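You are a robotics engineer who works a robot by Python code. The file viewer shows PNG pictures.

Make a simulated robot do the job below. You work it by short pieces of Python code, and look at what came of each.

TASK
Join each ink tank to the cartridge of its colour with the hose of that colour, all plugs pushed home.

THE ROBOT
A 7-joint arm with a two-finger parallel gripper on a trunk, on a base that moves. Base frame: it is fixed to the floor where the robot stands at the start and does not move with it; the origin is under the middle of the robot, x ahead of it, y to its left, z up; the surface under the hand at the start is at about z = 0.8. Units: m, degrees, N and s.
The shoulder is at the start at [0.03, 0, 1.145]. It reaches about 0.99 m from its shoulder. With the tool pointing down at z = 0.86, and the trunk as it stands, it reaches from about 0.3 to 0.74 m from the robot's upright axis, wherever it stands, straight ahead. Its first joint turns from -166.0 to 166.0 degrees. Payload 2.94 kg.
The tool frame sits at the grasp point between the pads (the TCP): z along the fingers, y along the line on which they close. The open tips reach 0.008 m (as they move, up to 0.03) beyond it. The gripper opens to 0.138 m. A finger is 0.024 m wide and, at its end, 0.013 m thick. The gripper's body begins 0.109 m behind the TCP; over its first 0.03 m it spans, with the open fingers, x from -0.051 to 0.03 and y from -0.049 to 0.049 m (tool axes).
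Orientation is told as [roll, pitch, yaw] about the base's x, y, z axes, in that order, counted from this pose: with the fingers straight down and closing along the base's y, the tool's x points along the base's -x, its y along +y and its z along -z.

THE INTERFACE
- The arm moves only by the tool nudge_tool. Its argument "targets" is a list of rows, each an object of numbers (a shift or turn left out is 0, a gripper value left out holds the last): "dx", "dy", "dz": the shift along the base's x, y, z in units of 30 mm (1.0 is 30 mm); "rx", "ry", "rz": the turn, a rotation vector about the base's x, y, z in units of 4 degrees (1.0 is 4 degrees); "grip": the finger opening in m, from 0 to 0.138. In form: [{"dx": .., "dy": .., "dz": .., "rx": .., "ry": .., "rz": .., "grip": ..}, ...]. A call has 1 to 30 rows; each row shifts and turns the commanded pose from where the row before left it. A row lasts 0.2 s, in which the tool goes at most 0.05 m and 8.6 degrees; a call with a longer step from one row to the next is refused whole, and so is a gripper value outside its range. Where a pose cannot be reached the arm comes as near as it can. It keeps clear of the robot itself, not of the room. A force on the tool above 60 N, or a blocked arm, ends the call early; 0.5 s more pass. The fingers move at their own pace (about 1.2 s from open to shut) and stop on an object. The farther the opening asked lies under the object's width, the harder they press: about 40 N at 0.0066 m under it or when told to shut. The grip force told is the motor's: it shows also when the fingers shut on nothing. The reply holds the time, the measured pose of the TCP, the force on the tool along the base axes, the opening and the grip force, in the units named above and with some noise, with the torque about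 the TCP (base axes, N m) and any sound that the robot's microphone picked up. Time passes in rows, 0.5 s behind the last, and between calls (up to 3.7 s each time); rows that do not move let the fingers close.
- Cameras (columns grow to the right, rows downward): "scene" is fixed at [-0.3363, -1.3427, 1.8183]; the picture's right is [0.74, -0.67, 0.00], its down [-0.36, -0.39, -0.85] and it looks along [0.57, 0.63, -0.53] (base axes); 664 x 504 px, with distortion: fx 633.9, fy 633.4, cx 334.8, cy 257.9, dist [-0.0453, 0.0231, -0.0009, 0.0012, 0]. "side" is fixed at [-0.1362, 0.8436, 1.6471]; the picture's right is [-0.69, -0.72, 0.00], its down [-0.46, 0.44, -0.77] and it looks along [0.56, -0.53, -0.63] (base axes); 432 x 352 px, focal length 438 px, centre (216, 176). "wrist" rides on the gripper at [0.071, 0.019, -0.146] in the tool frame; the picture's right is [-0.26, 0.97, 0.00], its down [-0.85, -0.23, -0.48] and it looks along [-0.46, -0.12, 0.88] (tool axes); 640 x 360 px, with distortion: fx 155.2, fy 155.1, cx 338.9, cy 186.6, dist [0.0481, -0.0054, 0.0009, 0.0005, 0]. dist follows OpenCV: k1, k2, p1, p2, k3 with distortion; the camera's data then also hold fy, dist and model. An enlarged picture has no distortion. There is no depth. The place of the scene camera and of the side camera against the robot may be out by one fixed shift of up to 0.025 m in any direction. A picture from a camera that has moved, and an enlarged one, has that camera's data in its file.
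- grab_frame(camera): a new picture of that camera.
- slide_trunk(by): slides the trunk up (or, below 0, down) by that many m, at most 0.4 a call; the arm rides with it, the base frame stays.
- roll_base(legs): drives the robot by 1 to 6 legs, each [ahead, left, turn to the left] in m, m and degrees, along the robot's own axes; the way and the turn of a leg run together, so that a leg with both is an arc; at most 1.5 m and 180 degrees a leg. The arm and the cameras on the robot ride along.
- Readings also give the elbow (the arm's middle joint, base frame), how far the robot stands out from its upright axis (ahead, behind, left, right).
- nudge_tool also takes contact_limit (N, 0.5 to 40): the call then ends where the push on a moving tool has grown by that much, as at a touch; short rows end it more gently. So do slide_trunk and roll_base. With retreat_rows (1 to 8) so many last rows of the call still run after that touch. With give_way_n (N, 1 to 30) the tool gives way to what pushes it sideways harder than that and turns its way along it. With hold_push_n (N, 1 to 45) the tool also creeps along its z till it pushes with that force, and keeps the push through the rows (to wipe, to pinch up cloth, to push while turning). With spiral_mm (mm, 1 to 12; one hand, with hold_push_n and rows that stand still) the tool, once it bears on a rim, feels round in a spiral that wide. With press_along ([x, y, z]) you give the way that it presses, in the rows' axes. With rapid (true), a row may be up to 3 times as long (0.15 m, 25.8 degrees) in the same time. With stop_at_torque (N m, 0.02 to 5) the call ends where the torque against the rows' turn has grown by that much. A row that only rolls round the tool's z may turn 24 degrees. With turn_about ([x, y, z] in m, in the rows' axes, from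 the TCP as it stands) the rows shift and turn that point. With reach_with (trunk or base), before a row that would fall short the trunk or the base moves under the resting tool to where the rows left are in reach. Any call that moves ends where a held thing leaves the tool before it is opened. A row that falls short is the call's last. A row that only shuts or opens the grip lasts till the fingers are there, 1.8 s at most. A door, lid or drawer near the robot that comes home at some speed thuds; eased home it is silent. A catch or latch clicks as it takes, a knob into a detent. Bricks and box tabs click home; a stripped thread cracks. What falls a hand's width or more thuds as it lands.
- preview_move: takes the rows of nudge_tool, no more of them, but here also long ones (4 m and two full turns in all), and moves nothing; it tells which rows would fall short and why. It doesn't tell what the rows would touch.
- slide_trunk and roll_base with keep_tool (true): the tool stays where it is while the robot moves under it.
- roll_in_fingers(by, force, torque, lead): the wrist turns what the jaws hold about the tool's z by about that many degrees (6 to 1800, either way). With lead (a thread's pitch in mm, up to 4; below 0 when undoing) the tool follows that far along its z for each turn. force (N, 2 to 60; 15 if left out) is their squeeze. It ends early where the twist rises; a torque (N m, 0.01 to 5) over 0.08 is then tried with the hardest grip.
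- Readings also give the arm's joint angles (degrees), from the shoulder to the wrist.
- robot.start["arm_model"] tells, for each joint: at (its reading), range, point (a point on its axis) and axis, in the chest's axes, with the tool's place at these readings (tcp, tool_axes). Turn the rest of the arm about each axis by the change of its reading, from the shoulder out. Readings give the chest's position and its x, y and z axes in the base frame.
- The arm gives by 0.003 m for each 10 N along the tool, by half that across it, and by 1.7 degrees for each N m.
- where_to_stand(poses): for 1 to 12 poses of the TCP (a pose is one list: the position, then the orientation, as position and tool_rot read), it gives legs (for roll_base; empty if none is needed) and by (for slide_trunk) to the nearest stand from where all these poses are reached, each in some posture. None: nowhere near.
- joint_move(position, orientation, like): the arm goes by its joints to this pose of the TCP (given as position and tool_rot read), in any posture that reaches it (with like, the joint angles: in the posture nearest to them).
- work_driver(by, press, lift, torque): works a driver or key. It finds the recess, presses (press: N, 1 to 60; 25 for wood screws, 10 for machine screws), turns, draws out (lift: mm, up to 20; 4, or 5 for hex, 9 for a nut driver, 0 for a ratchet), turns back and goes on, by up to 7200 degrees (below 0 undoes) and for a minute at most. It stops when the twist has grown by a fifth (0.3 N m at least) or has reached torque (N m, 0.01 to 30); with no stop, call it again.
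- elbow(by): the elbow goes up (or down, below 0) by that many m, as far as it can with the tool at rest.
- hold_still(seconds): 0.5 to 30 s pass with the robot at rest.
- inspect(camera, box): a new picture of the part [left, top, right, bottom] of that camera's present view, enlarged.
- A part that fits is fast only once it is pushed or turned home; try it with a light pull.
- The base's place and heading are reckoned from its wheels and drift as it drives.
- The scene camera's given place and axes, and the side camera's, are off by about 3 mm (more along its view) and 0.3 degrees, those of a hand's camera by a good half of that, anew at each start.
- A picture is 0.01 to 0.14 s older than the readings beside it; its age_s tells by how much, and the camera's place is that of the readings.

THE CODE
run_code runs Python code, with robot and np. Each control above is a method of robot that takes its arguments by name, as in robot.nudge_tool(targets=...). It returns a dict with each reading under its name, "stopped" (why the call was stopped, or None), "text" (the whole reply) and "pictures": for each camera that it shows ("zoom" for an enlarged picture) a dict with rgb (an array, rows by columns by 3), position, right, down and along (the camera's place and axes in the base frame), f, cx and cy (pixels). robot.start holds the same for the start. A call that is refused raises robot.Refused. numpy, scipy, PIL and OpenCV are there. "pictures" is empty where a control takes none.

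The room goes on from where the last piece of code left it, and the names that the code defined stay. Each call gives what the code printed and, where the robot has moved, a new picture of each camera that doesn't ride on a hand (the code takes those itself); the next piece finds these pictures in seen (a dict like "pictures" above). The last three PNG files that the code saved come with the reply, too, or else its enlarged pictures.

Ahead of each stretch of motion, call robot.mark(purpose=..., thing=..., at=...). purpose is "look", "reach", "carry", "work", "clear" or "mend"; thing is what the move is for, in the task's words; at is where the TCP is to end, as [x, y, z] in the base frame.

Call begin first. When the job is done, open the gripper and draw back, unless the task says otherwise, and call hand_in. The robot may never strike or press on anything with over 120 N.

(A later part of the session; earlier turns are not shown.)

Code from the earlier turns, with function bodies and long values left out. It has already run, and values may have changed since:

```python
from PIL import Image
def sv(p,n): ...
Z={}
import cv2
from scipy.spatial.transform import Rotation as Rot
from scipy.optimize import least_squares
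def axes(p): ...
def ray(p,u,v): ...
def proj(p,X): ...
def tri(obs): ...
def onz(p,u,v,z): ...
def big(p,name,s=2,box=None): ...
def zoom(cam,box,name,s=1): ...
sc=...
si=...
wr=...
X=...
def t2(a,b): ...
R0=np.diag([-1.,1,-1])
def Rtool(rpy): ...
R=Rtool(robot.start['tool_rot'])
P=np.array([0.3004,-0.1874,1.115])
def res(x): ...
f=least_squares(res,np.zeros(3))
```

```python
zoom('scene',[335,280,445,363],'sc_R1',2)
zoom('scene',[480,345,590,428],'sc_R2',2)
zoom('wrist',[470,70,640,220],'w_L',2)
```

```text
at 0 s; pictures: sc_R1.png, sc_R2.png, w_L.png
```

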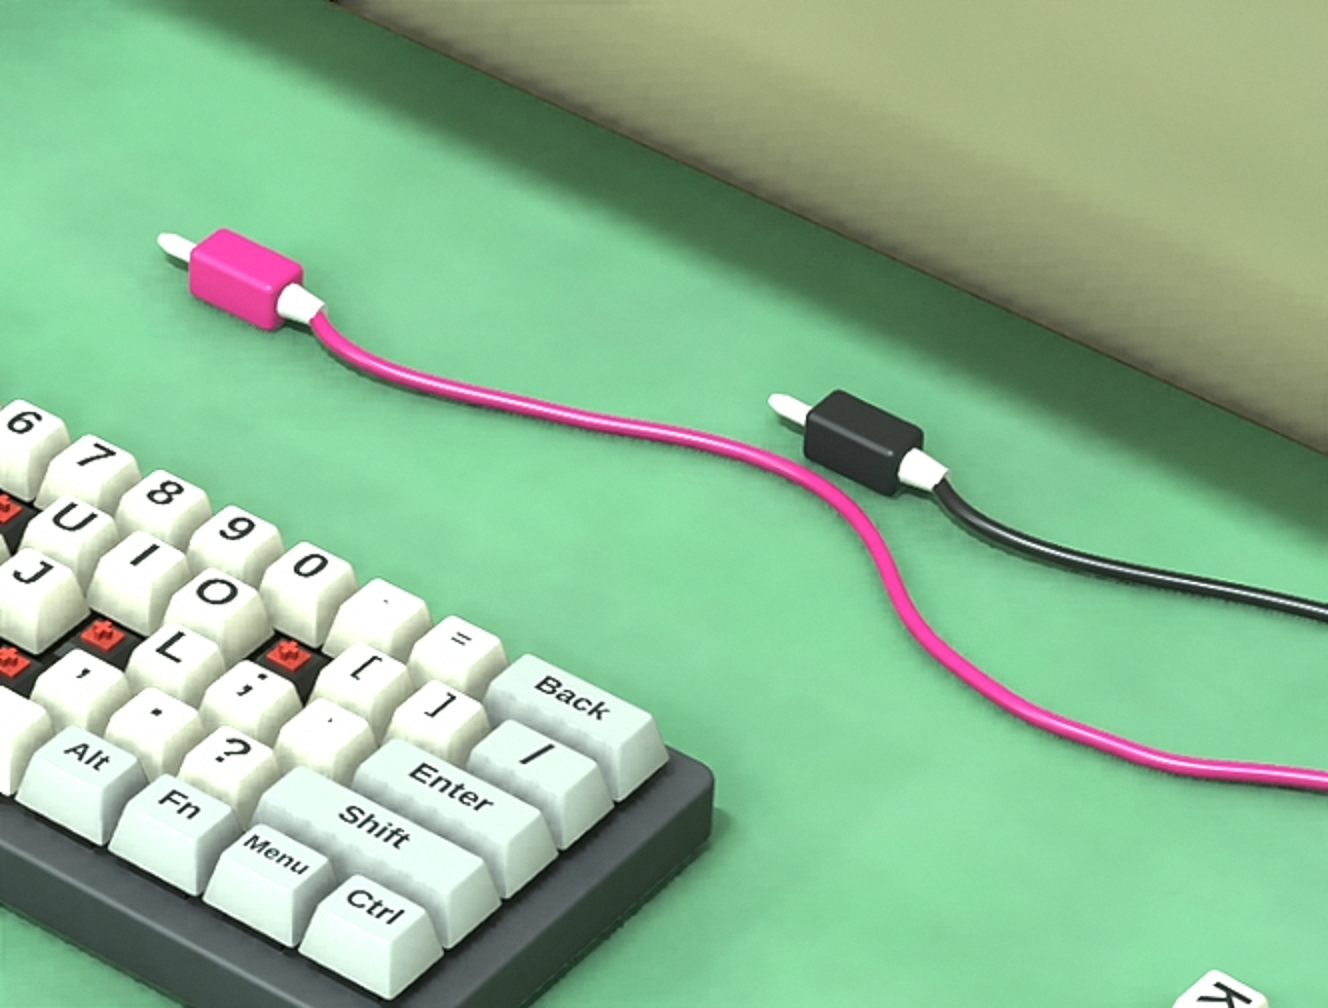

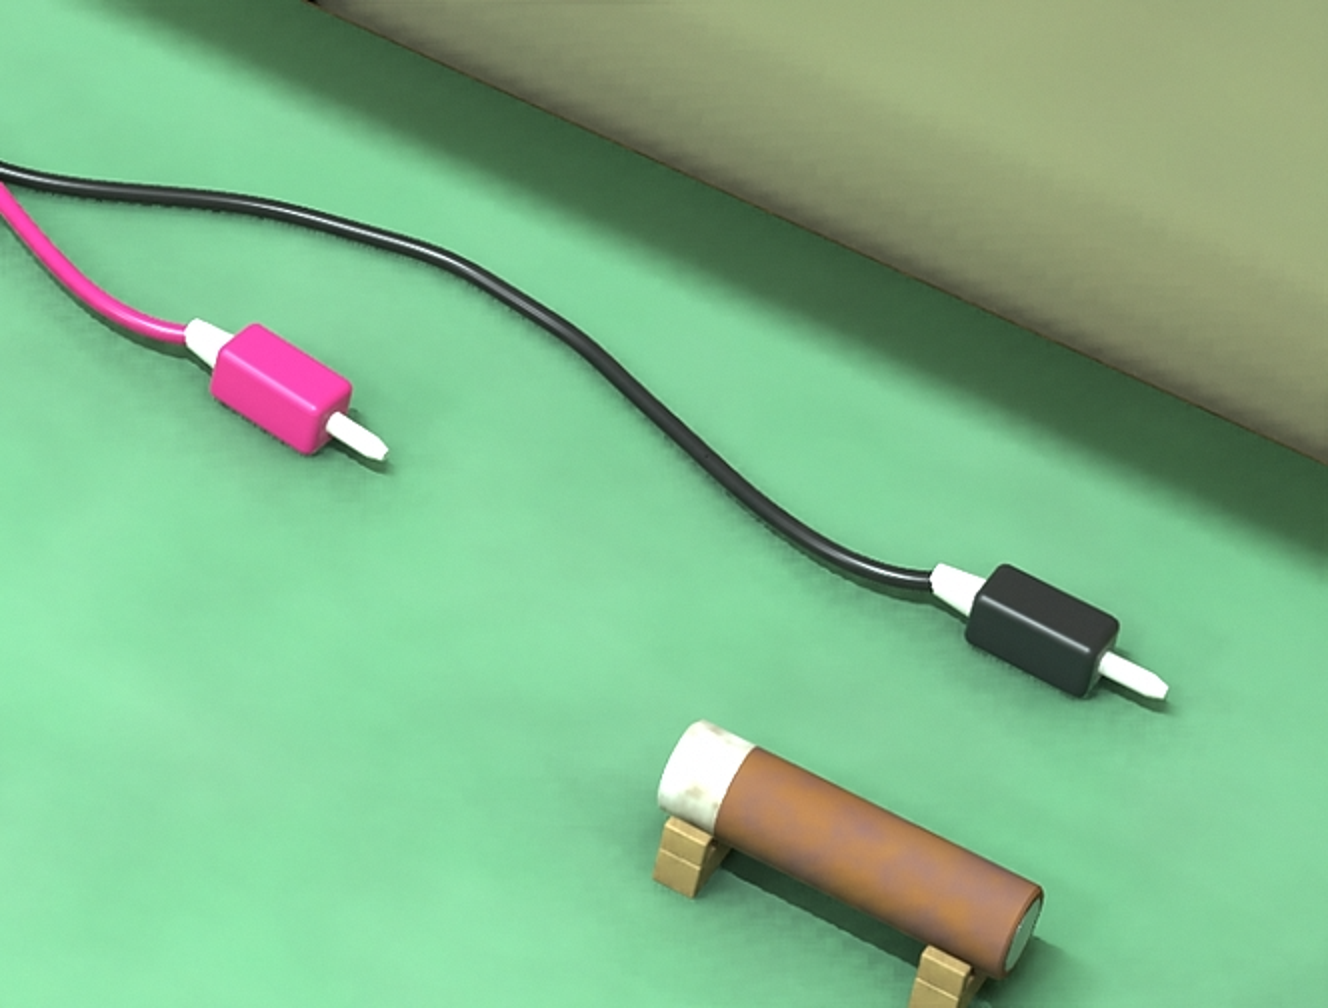

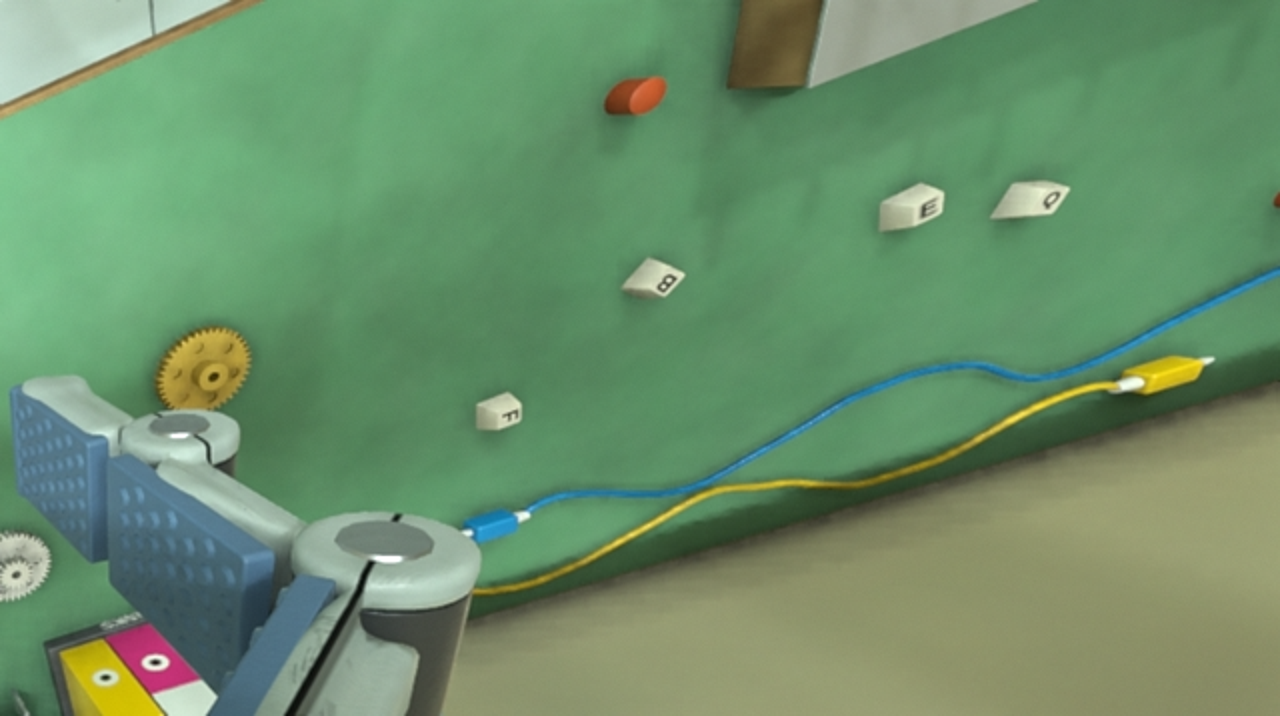

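```python
S=f.x.copy()
def W(nm,s,u,v,z): return onz(Z[nm],u/s,v/s,z+S[2])-S
def T(*obs): 
    X,e=tri([(Z[n],u/s,v/s) for n,s,u,v in obs]); return X-S,e
print('m near tip',T(('sc_R1',2,160,239),('si_R',3,218,979)))
print('m near tail',T(('sc_R1',2,320,311),('si_R',3,312,901)))
print('m far tip',T(('sc_R2',2,385,455),('si_R',3,1108,290)))
print('m far tail',T(('sc_R2',2,190,331),('si_R',3,1024,333)))
print('k near tip',T(('sc_R1',2,770,400),('si_R',3,353,707)))
print('k near tail',T(('sc_R1',2,941,478),('si_R',3,442,638)))
print('k far tip',T(('sc_R2',2,1165,691),('si_R',3,1194,94)))
print('k far tail',T(('sc_R2',2,934,575),('si_R',3,1124,143)))
print('c far tip',T(('sc_hand',2,15,493),('si_L2',3,283,1009)))
print('c far tail',T(('sc_hand',2,84,524),('si_L2',3,597,755)))
print('y far tip',T(('sc_hand',2,235,518),('si_L2',3,664,358)))
print('y far tail',T(('sc_hand',2,306,549),('si_L2',3,945,139)))
print('c near tail',T(('sc_hand',2,744,842),('si_L1',3,458,773)))
print('y near tail',T(('sc_hand',2,1000,872),('si_L1',3,612,372)))
print('c near tip',W('si_L1',3,649,622,0.807),'y near tip',W('si_L1',3,789,238,0.807))
print('shelf seam top',T(('sc_hand',2,1049,403),('si_R',3,62,359)))
print('wall bottom',W('sc_R1',2,335,0,.8),W('sc_R1',2,1328,455,.8),W('sc_R2',2,1328,463,.8),W('si_L1',3,0,637,.8),W('si_L2',3,0,603,.8))
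g={c:robot.grab_frame(camera=c)['pictures'][c] for c in ('scene','side','wrist')}
Z['sc0']=g['scene'];Z['si0']=g['side'];Z['w0']=g['wrist']
def top(p,z=0.8,shift=True,xr=(0.2,0.9),yr=(-1.2,0.9),res=0.0013):
    xs=np.arange(xr[1],xr[0],-res); ys=np.arange(yr[1],yr[0],-res)
    Yg,Xg=np.meshgrid(ys,xs); pts=np.c_[Xg.ravel(),Yg.ravel(),np.full(Xg.size,z)]+(S if shift else 0)
    uv=proj(p,pts).reshape(*Xg.shape,2).astype(np.float32)-0.5
    im=cv2.remap(p['rgb'],uv[...,0],uv[...,1],cv2.INTER_CUBIC)
    for x in np.arange(np.ceil(xr[0]*10)/10,xr[1],0.1):
        r=int((xr[1]-x)/res); cv2.line(im,(0,r),(im.shape[1],r),(255,255,255),1); cv2.putText(im,'%.1f'%x,(2,r-2),0,0.4,(255,0,0),1)
    for y in np.arange(np.ceil(yr[0]*10)/10,yr[1],0.1):
        c=int((yr[1]-y)/res); cv2.line(im,(c,0),(c,im.shape[0]),(255,255,255),1); cv2.putText(im,'%.1f'%y,(c+2,12),0,0.4,(255,0,0),1)
    return im
Image.fromarray(np.vstack([top(Z['sc0']),top(Z['si0'])])).save('top.png')
big(Z['sc0'],'a.png',2);big(Z['si0'],'b.png',3)
```

```text
m near tip (array([ 0.6408, -0.3482,  0.8055]), [0.0002, 0.0002])
m near tail (array([ 0.6467, -0.3929,  0.8066]), [0.0007, 0.0007])
m far tip (array([ 0.6949, -0.833 ,  0.8051]), [0.0008, 0.0008])
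m far tail (array([ 0.6947, -0.7884,  0.8068]), [0.0006, 0.0006])
k near tip (array([ 0.6981, -0.4804,  0.8054]), [0.0003, 0.0003])
k near tail (array([ 0.703 , -0.5251,  0.8067]), [0.0007, 0.0007])
k far tip (array([ 0.7471, -0.9656,  0.8063]), [0.0008, 0.0008])
k far tail (array([ 0.7433, -0.9208,  0.8058]), [0.0006, 0.0006])
c far tip (array([0.5122, 0.7393, 0.8087]), [0.0009, 0.0009])
c far tail (array([0.5193, 0.6949, 0.8081]), [0.0004, 0.0004])
y far tip (array([0.5665, 0.6596, 0.8083]), [0.0007, 0.0007])
y far tail (array([0.5734, 0.6153, 0.808 ]), [0.0003, 0.0003])
c near tail (array([0.5743, 0.2958, 0.8072]), [0.0007, 0.0007])
y near tail (array([0.6297, 0.2158, 0.8069]), [0.0004, 0.0004])
c near tip [0.5808 0.2513 0.807 ] y near tip [0.6356 0.1716 0.807 ]
shelf seam top (array([ 0.5008, -0.0496,  1.1182]), [0.0001, 0.0001])
wall bottom [ 0.7425 -0.3007  0.8   ] [ 0.7787 -0.5701  0.8   ] [ 0.8329 -0.9527  0.8   ] [0.6548 0.3231 0.8   ] [0.5981 0.7369 0.8   ]
at 0 s; pictures: top.png, a.png, b.png
```

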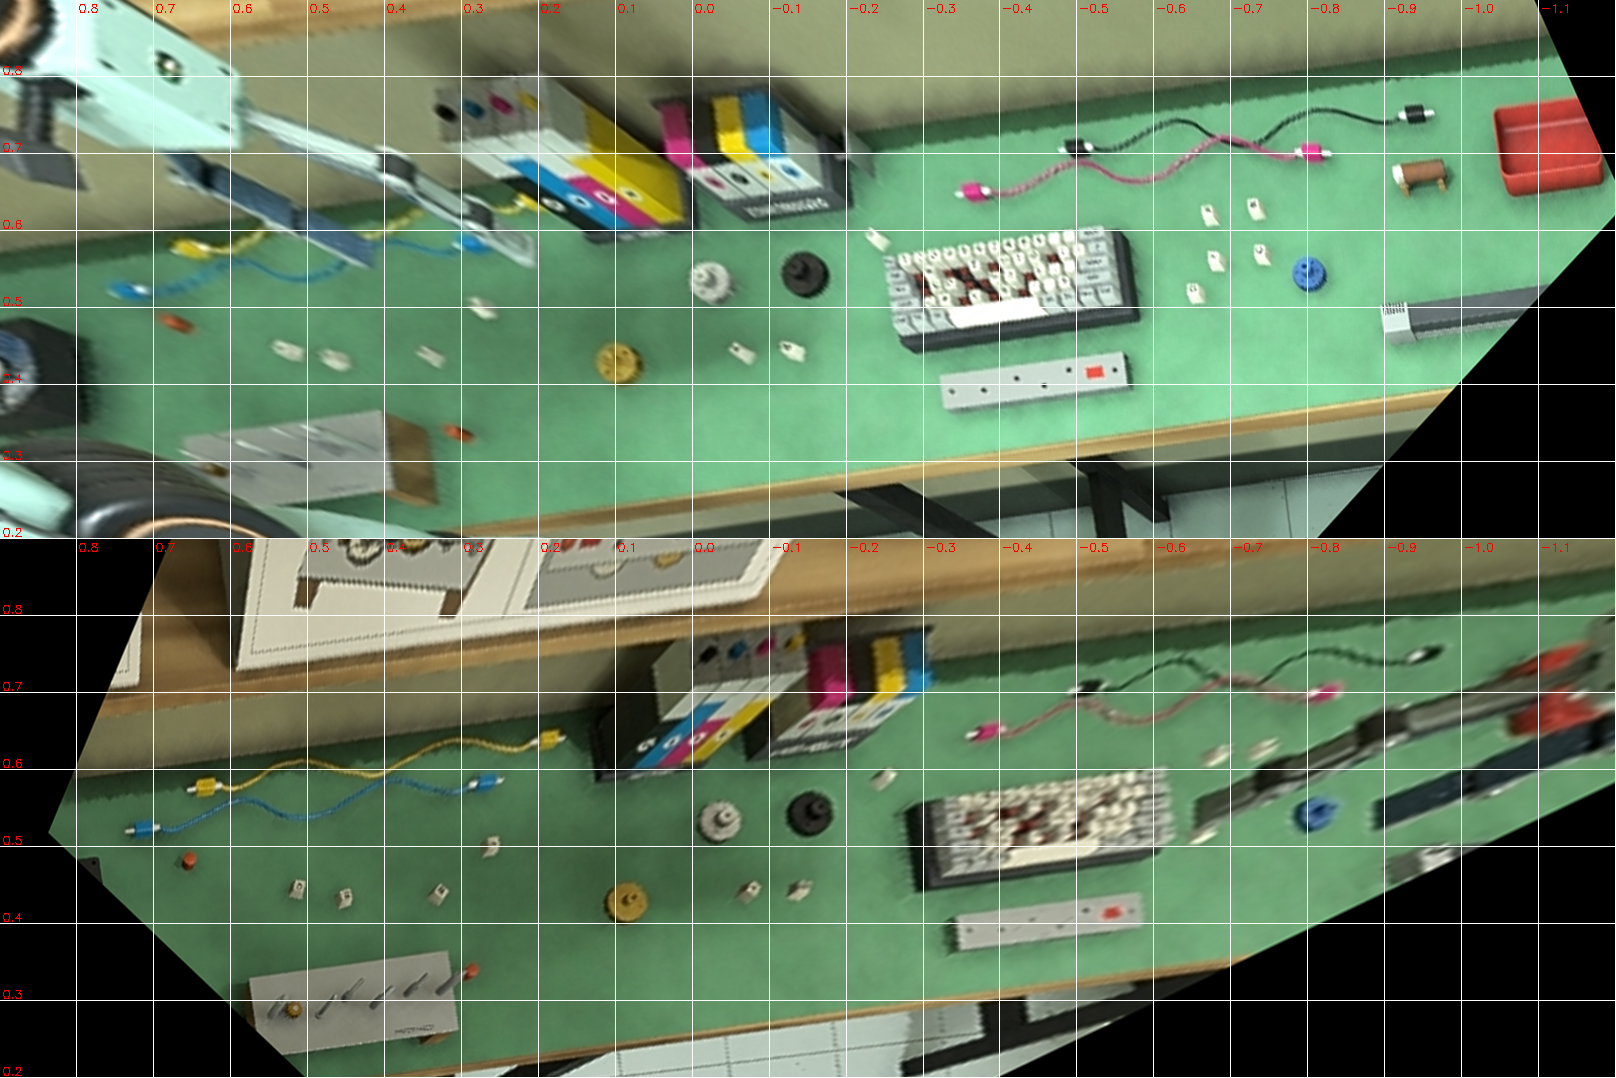

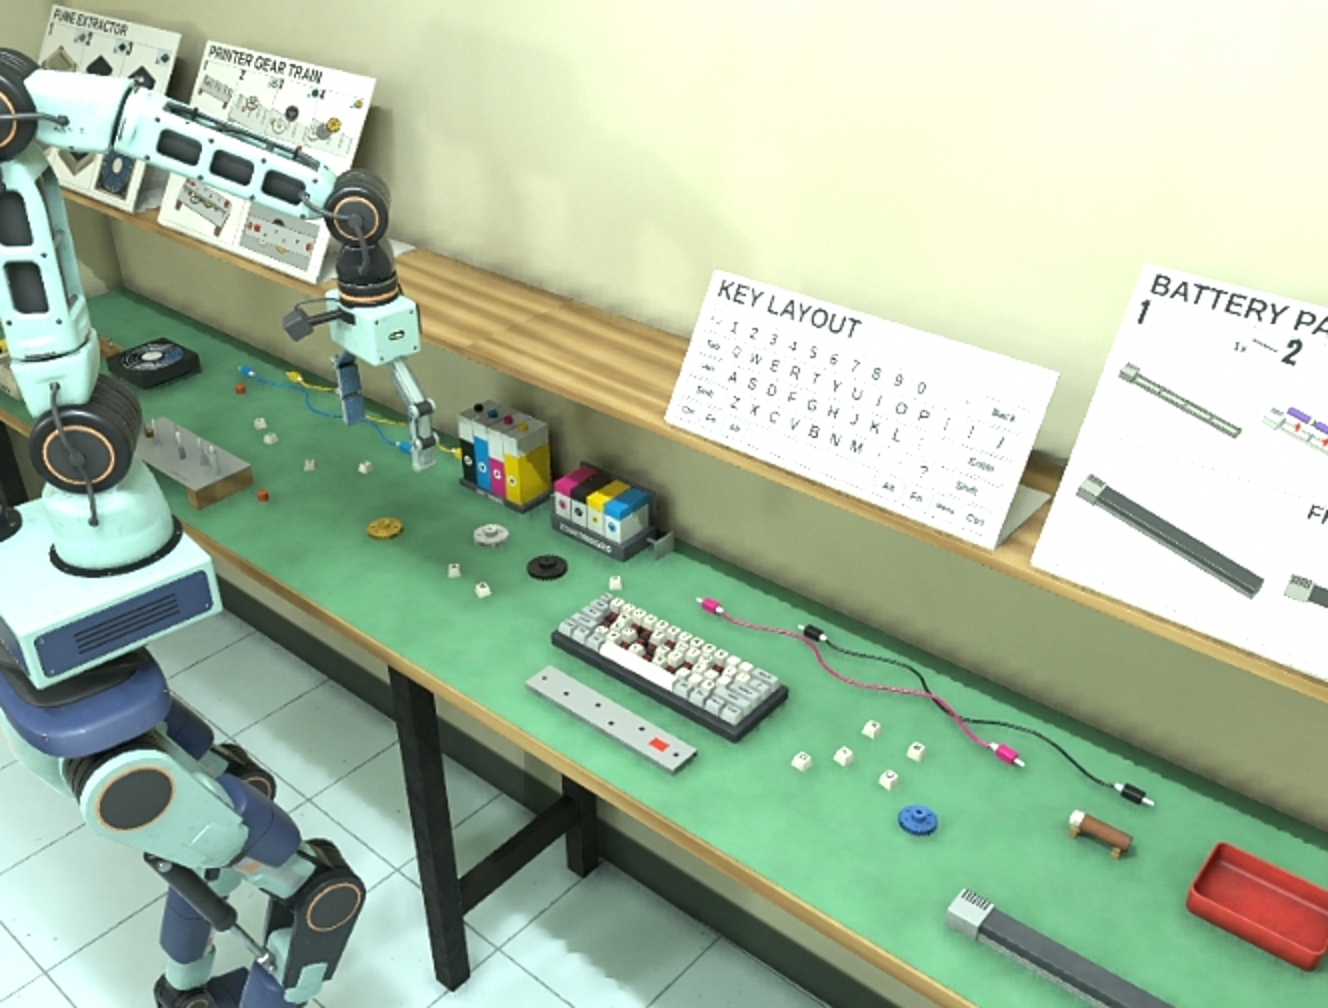

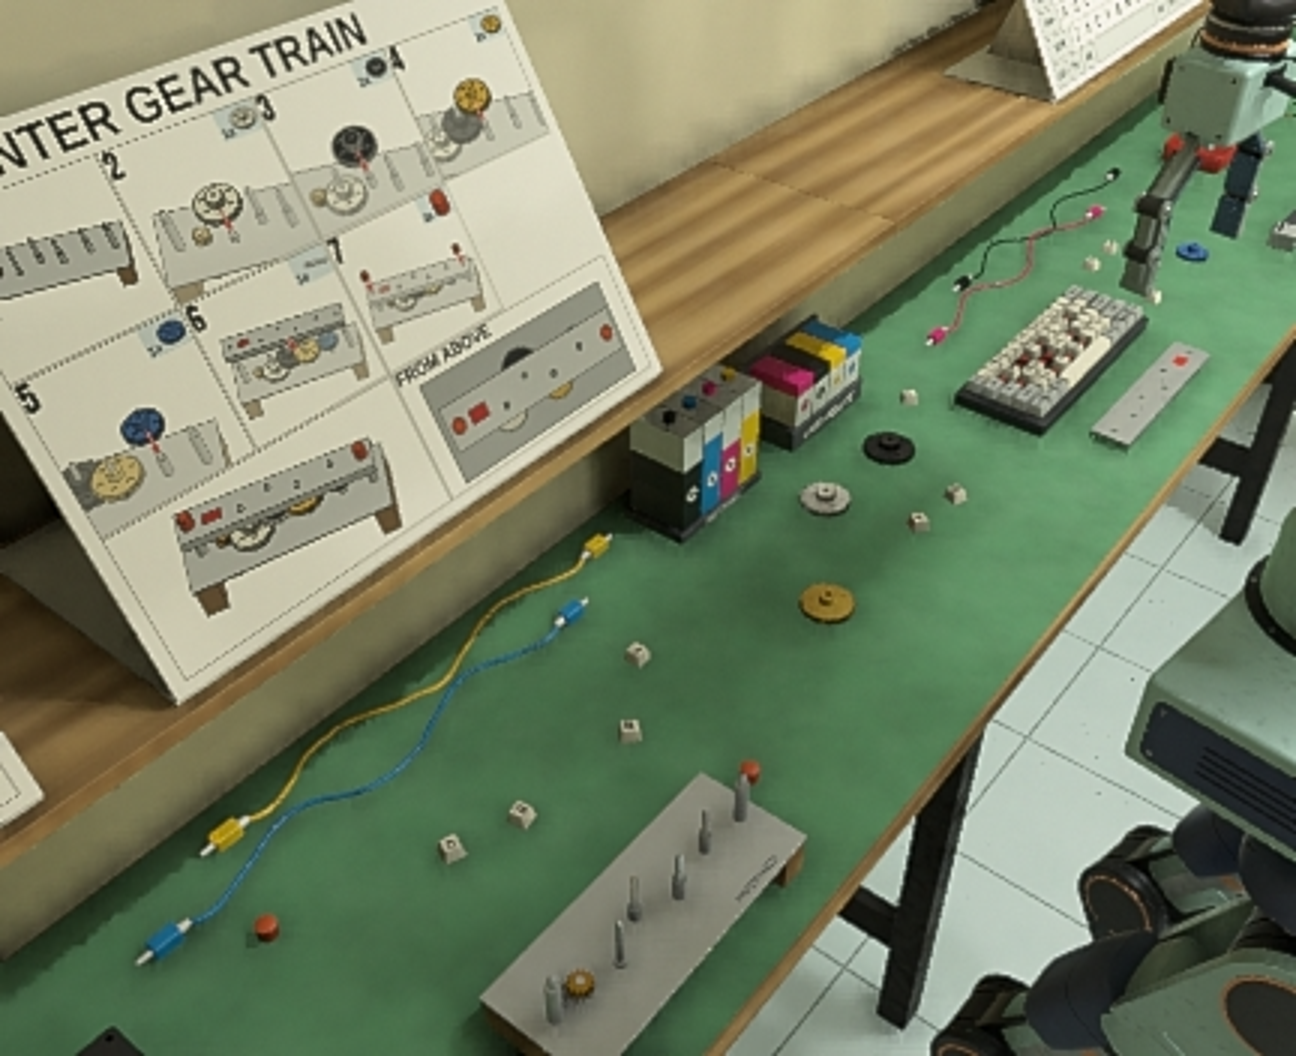

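```python
A8=np.radians(8.0); B=Rot.from_euler('z',A8).as_matrix()   # bench axes u,v,z
def b2w(p): return np.asarray(p,float)@B.T
def w2b(p): return np.asarray(p,float)@B
SOCK={}
for k in si:
    X,e=tri([(Z['sc_ports'],sc[k][0]/2,sc[k][1]/2),(Z['si_ports'],si[k][0]/3,si[k][1]/3)]); SOCK[k]=w2b(X-S); print(k,SOCK[k])
X,e=T(('sc0',2,565,298),('si0',3,718,163)); print('seam back',w2b(X),e)
X,e=T(('sc_hand',2,1049,403),('si_R',3,62,359)); print('seam front top',w2b(X),e)
X,e=T(('sc_hand',2,1052,445),('si_R',3,56,428)); print('seam front bottom',w2b(X),e)
print('leg foot',w2b(W('sc0',2,445,995,0)),w2b(W('sc0',2,468,982,0)))
r=robot.preview_move(targets=[{'dx':3,'dy':10,'dz':-3,'ry':-5}]); print(r)
zoom('scene',[100,45,240,195],'sc_wrist',2)
zoom('scene',[0,0,240,260],'sc_arm',2)
zoom('scene',[0,230,330,504],'sc_legs',2)
```

```text
Tk [0.5972 0.0238 0.8495]
Tc [ 0.5972 -0.0081  0.8494]
Tm [ 0.5972 -0.0401  0.8494]
Ty [ 0.5972 -0.0722  0.8492]
Cm [ 0.5973 -0.1761  0.8492]
Ck [ 0.5973 -0.2081  0.8491]
Cy [ 0.5973 -0.2401  0.849 ]
Cc [ 0.5972 -0.272   0.849 ]
gw [ 0.5206 -0.1027  0.8152]
seam back [ 0.6811 -0.1164  1.1225] [0.0025, 0.0025]
seam front top [ 0.489  -0.1188  1.1182] [0.0001, 0.0001]
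seam front bottom [ 0.4885 -0.1189  1.1052] [0.0002, 0.0002]
leg foot [ 0.3023 -0.1308 -0.    ] [ 0.3452 -0.1411 -0.    ]
{'stopped': None, 'text': "would fall short: row 1 (row 1: the arm would meet the robot's body; short by 0.324 m and 20.0 degrees; another posture of the arm reaches the last pose; with reach_with the robot looks for a place from which the rows are in reach)", 'would fall short': "row 1 (row 1: the arm would meet the robot's body; short by 0.324 m and 20.0 degrees; another posture of the arm reaches the last pose; with reach_with the robot looks for a place from which the rows are in reach)", 'pictures': {}}
at 0 s; pictures: scene, side, sc_wrist.png, sc_arm.png, sc_legs.png
```

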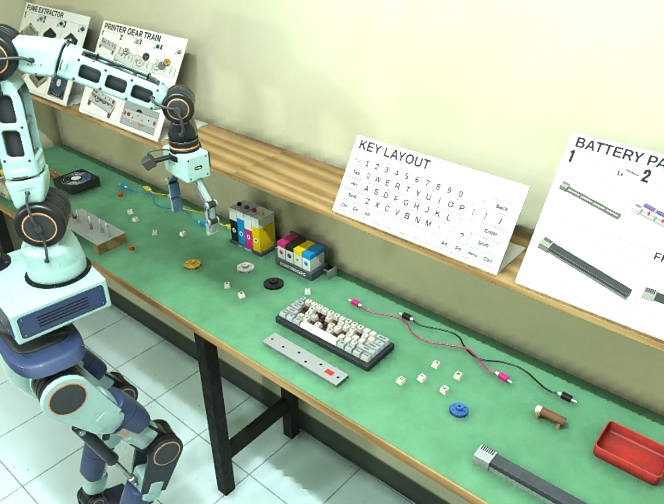

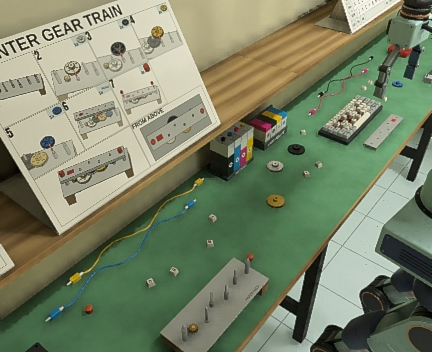

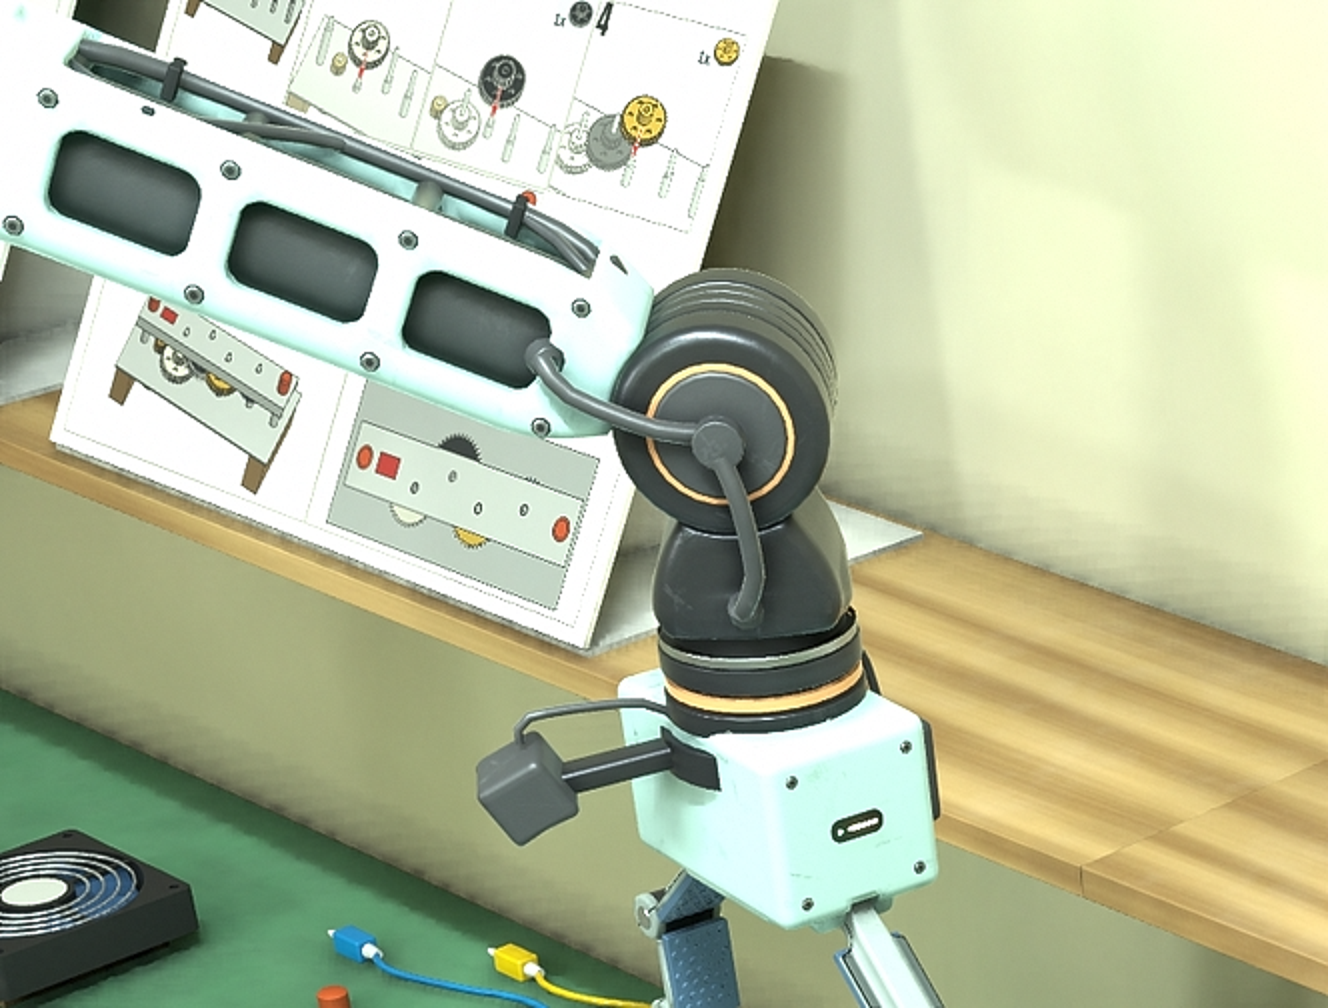

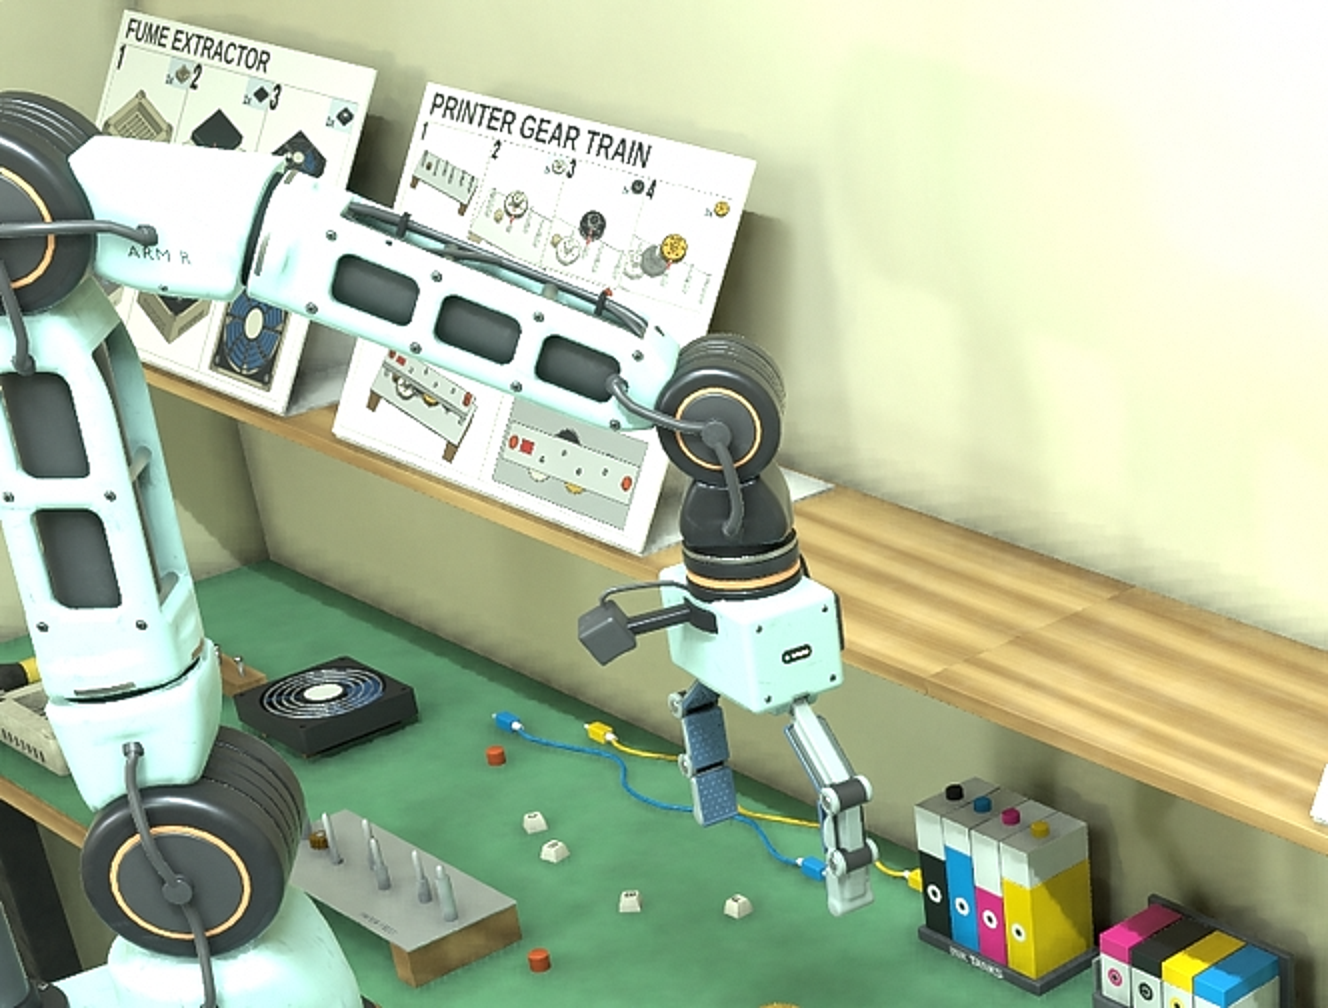

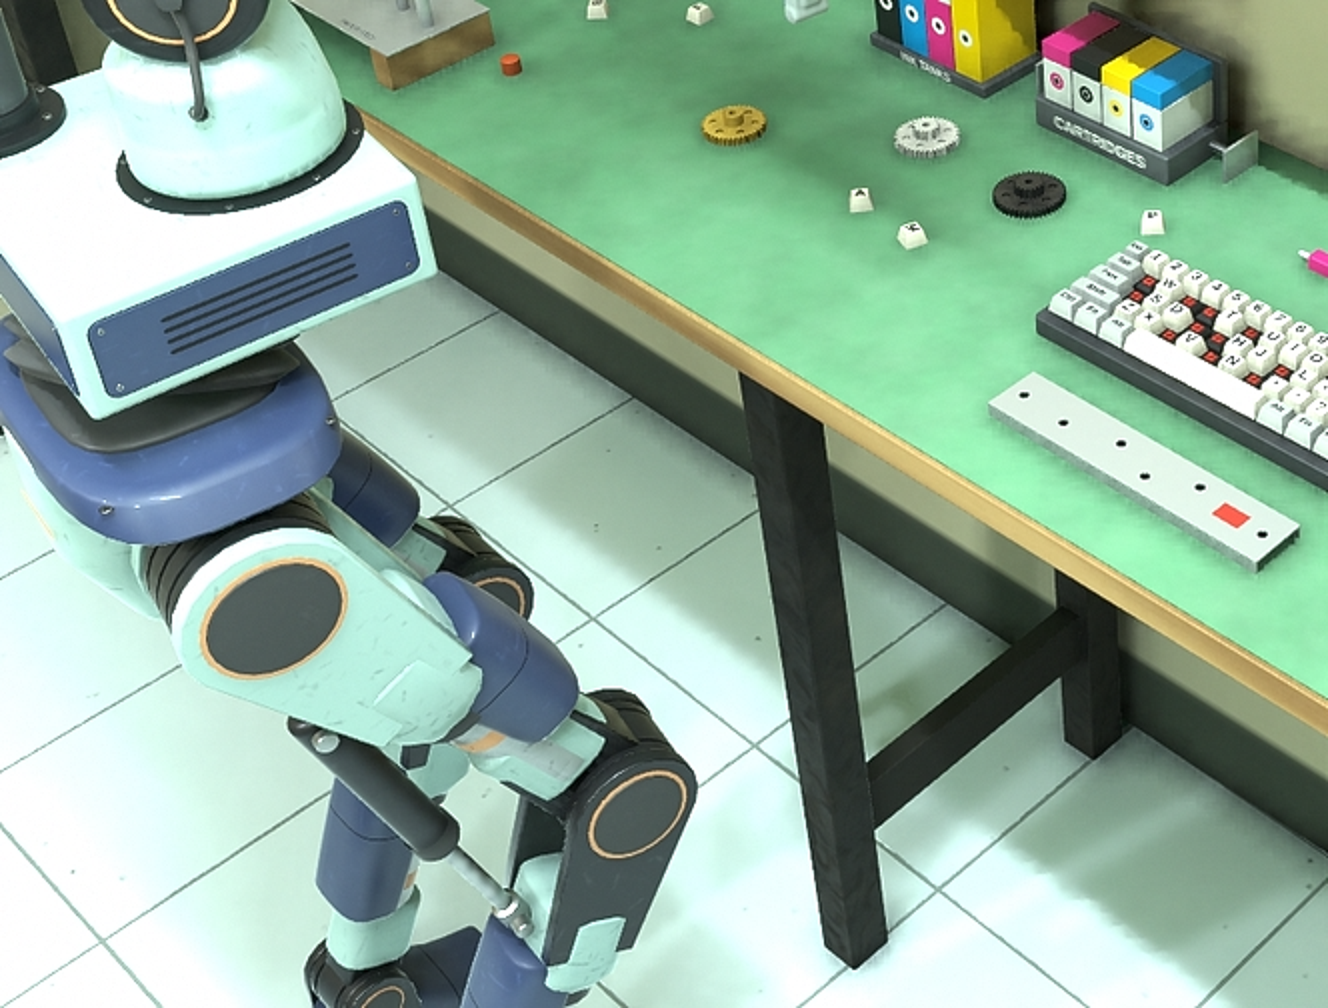

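```python
AM=robot.start['arm_model']; q0=np.array(AM['at']); QR=np.array(AM['range'])
PT=np.array(AM['point']); AX=np.array(AM['axis']); AX/=np.linalg.norm(AX,axis=1)[:,None]
def rodr(a,t):
    K=np.array([[0,-a[2],a[1]],[a[2],0,-a[0]],[-a[1],a[0],0]]); return np.eye(3)+np.sin(t)*K+(1-np.cos(t))*K@K
def fk(q,chest):
    Rm=rodr([0,0,1],np.radians(chest[3])); t=np.array(chest[:3],float); pts=[];axs=[]
    for i in range(7):
        p=Rm@PT[i]+t; a=Rm@AX[i]; pts.append(p); axs.append(a)
        Q=rodr(a,np.radians(q[i]-q0[i])); Rm=Q@Rm; t=Q@(t-p)+p
    return Rm@np.array(AM['tcp'])+t, Rm@R0, np.array(pts), np.array(axs)
def ik(P,R,q,chest,it=40,bias=0.0,qb=None):
    q=np.array(q,float)
    for n in range(it):
        p,Rm,pts,axs=fk(q,chest); e=np.r_[P-p,0.3*Rot.from_matrix(R@Rm.T).as_rotvec()]
        if np.linalg.norm(e)<1e-5 and n>2: break
        J=np.vstack([np.cross(axs,p-pts).T,0.3*axs.T]); Ji=J.T@np.linalg.inv(J@J.T+1e-4*np.eye(6))
        dq=np.degrees(Ji@e)
        if bias and n<2: dq+=(np.eye(7)-Ji@J)@((qb-q)*bias)
        dq*=min(1,15/np.abs(dq).max()); q=np.clip(q+dq,QR[:,0],QR[:,1])
    return q,np.linalg.norm(e)
def Rg(head,th,phi=0):
    # head: plug heading in bench frame (0 = into the wall), th: lean back, phi: roll about the plug axis
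    return B@Rot.from_euler('ZXY',[head,phi,-th],degrees=True).as_matrix()@R0
BOX={'shelf':([0.489,-2,1.105],[0.70,2,1.12]),'wall':([0.6934,-2,0],[1,2,2]),'bench':([0.25,-2,0.77],[0.7,2,0.80]),
'tanks':([0.597,-0.088,0.8],[0.672,0.04,0.932]),'cart':([0.592,-0.296,0.8],[0.68,-0.152,0.882]),'cback':([0.66,-0.296,0.8],[0.68,-0.152,0.892]),
'card1':([0.49,0.2,1.12],[0.7,1.2,1.42]),'card2':([0.49,-1.6,1.12],[0.7,-0.5,1.42]),'keyb':([0.39,-0.67,0.8],[0.517,-0.345,0.835]),'train':([0.28,0.29,0.8],[0.40,0.56,0.87])}
def boxd(P,b):
    d=np.maximum(np.array(b[0])-P,P-np.array(b[1])); return np.linalg.norm(np.maximum(d,0),axis=1)+np.minimum(d.max(1),0)
gx,gy,gz=np.meshgrid(np.linspace(-0.036,0.03,5),np.linspace(-0.049,0.049,6),np.linspace(-0.175,-0.109,5)); BODY=np.c_[gx.ravel(),gy.ravel(),gz.ravel()]
BODY=np.vstack([BODY,[[-0.051,y,z] for y in(-0.035,0,0.035) for z in (-0.17,-0.12)]])
def clear(q,chest,w=0.03):
    p,Rm,pts,axs=fk(q,chest); parts={}
    parts['upper']=(np.linspace(pts[1],pts[3],8),0.06)
    parts['fore0']=(np.linspace(pts[3],pts[4],5),0.052)
    parts['fore']=(np.linspace(pts[4],pts[5],12),0.043)
    parts['neck']=(np.linspace(pts[5],p-0.18*Rm[:,2],5),0.036)
    parts['body']=(p+BODY@Rm.T,0.0)
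    parts['cam']=(p+np.array([[0.077,0.021,-0.158]])@Rm.T,0.02)
    out=[]
    for n,(X,r) in parts.items():
        Xb=w2b(X)
        for bn,b in BOX.items(): out.append((round(float(boxd(Xb,b).min()-r),3),n,bn))
    return sorted(out)[:3]
def onplane_y(nm,s,u,v,y):
    o,d=ray(Z[nm],u/s,v/s); o=o-S; return o+d*(y-o[1])/d[1]
print('knee',onplane_y('sc_legs',2,637,810,-0.15),'hip',onplane_y('sc_legs',2,273,618,-0.17), 'chest corner',onplane_y('sc_legs',2,435,272,-0.15))
im=cv2.resize(Z['sc_wrist']['rgb'],None,fx=2,fy=2)
ch0=[0.0011,0.0006,1.1447,0]
p,Rm,pts,axs=fk(q0,ch0)
for X in np.vstack([p+BODY@Rm.T,pts,p+np.array([[0.077,0.021,-0.158],[0.071,0.019,-0.146]])@Rm.T]):
    u,v=proj(Z['sc_wrist'],X+S)*2; cv2.circle(im,(int(u),int(v)),2,(255,0,0),-1)
Image.fromarray(im).save('a.png')
zoom('side',[330,170,432,352],'si_legs',2)
zoom('wrist',[290,0,470,110],'w_legs',2)
for n,(u,v) in {'A':(861,200),'M':(912,235),'P':(1153,222),'gold':(733,125),'gw':(926,137),'gb':(1029,195),'F':(699,14),'B':(597,8)}.items(): print(n,w2b(W('sc_legs',2,u,v,0.805)))
```

```text
knee [ 0.1384 -0.15    0.4194] hip [-0.0703 -0.17    0.7762] chest corner [ 0.0828 -0.15    0.9568]
A [ 0.4247 -0.1307  0.805 ]
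M [ 0.4179 -0.195   0.805 ]
P [ 0.5466 -0.3234  0.805 ]
gold [0.4307 0.0291 0.805 ]
gw [ 0.5183 -0.1042  0.805 ]
gb [ 0.5123 -0.2255  0.805 ]
F [0.5279 0.1932 0.805 ]
B [0.4773 0.2707 0.805 ]
at 0 s; pictures: a.png, si_legs.png, w_legs.png
```

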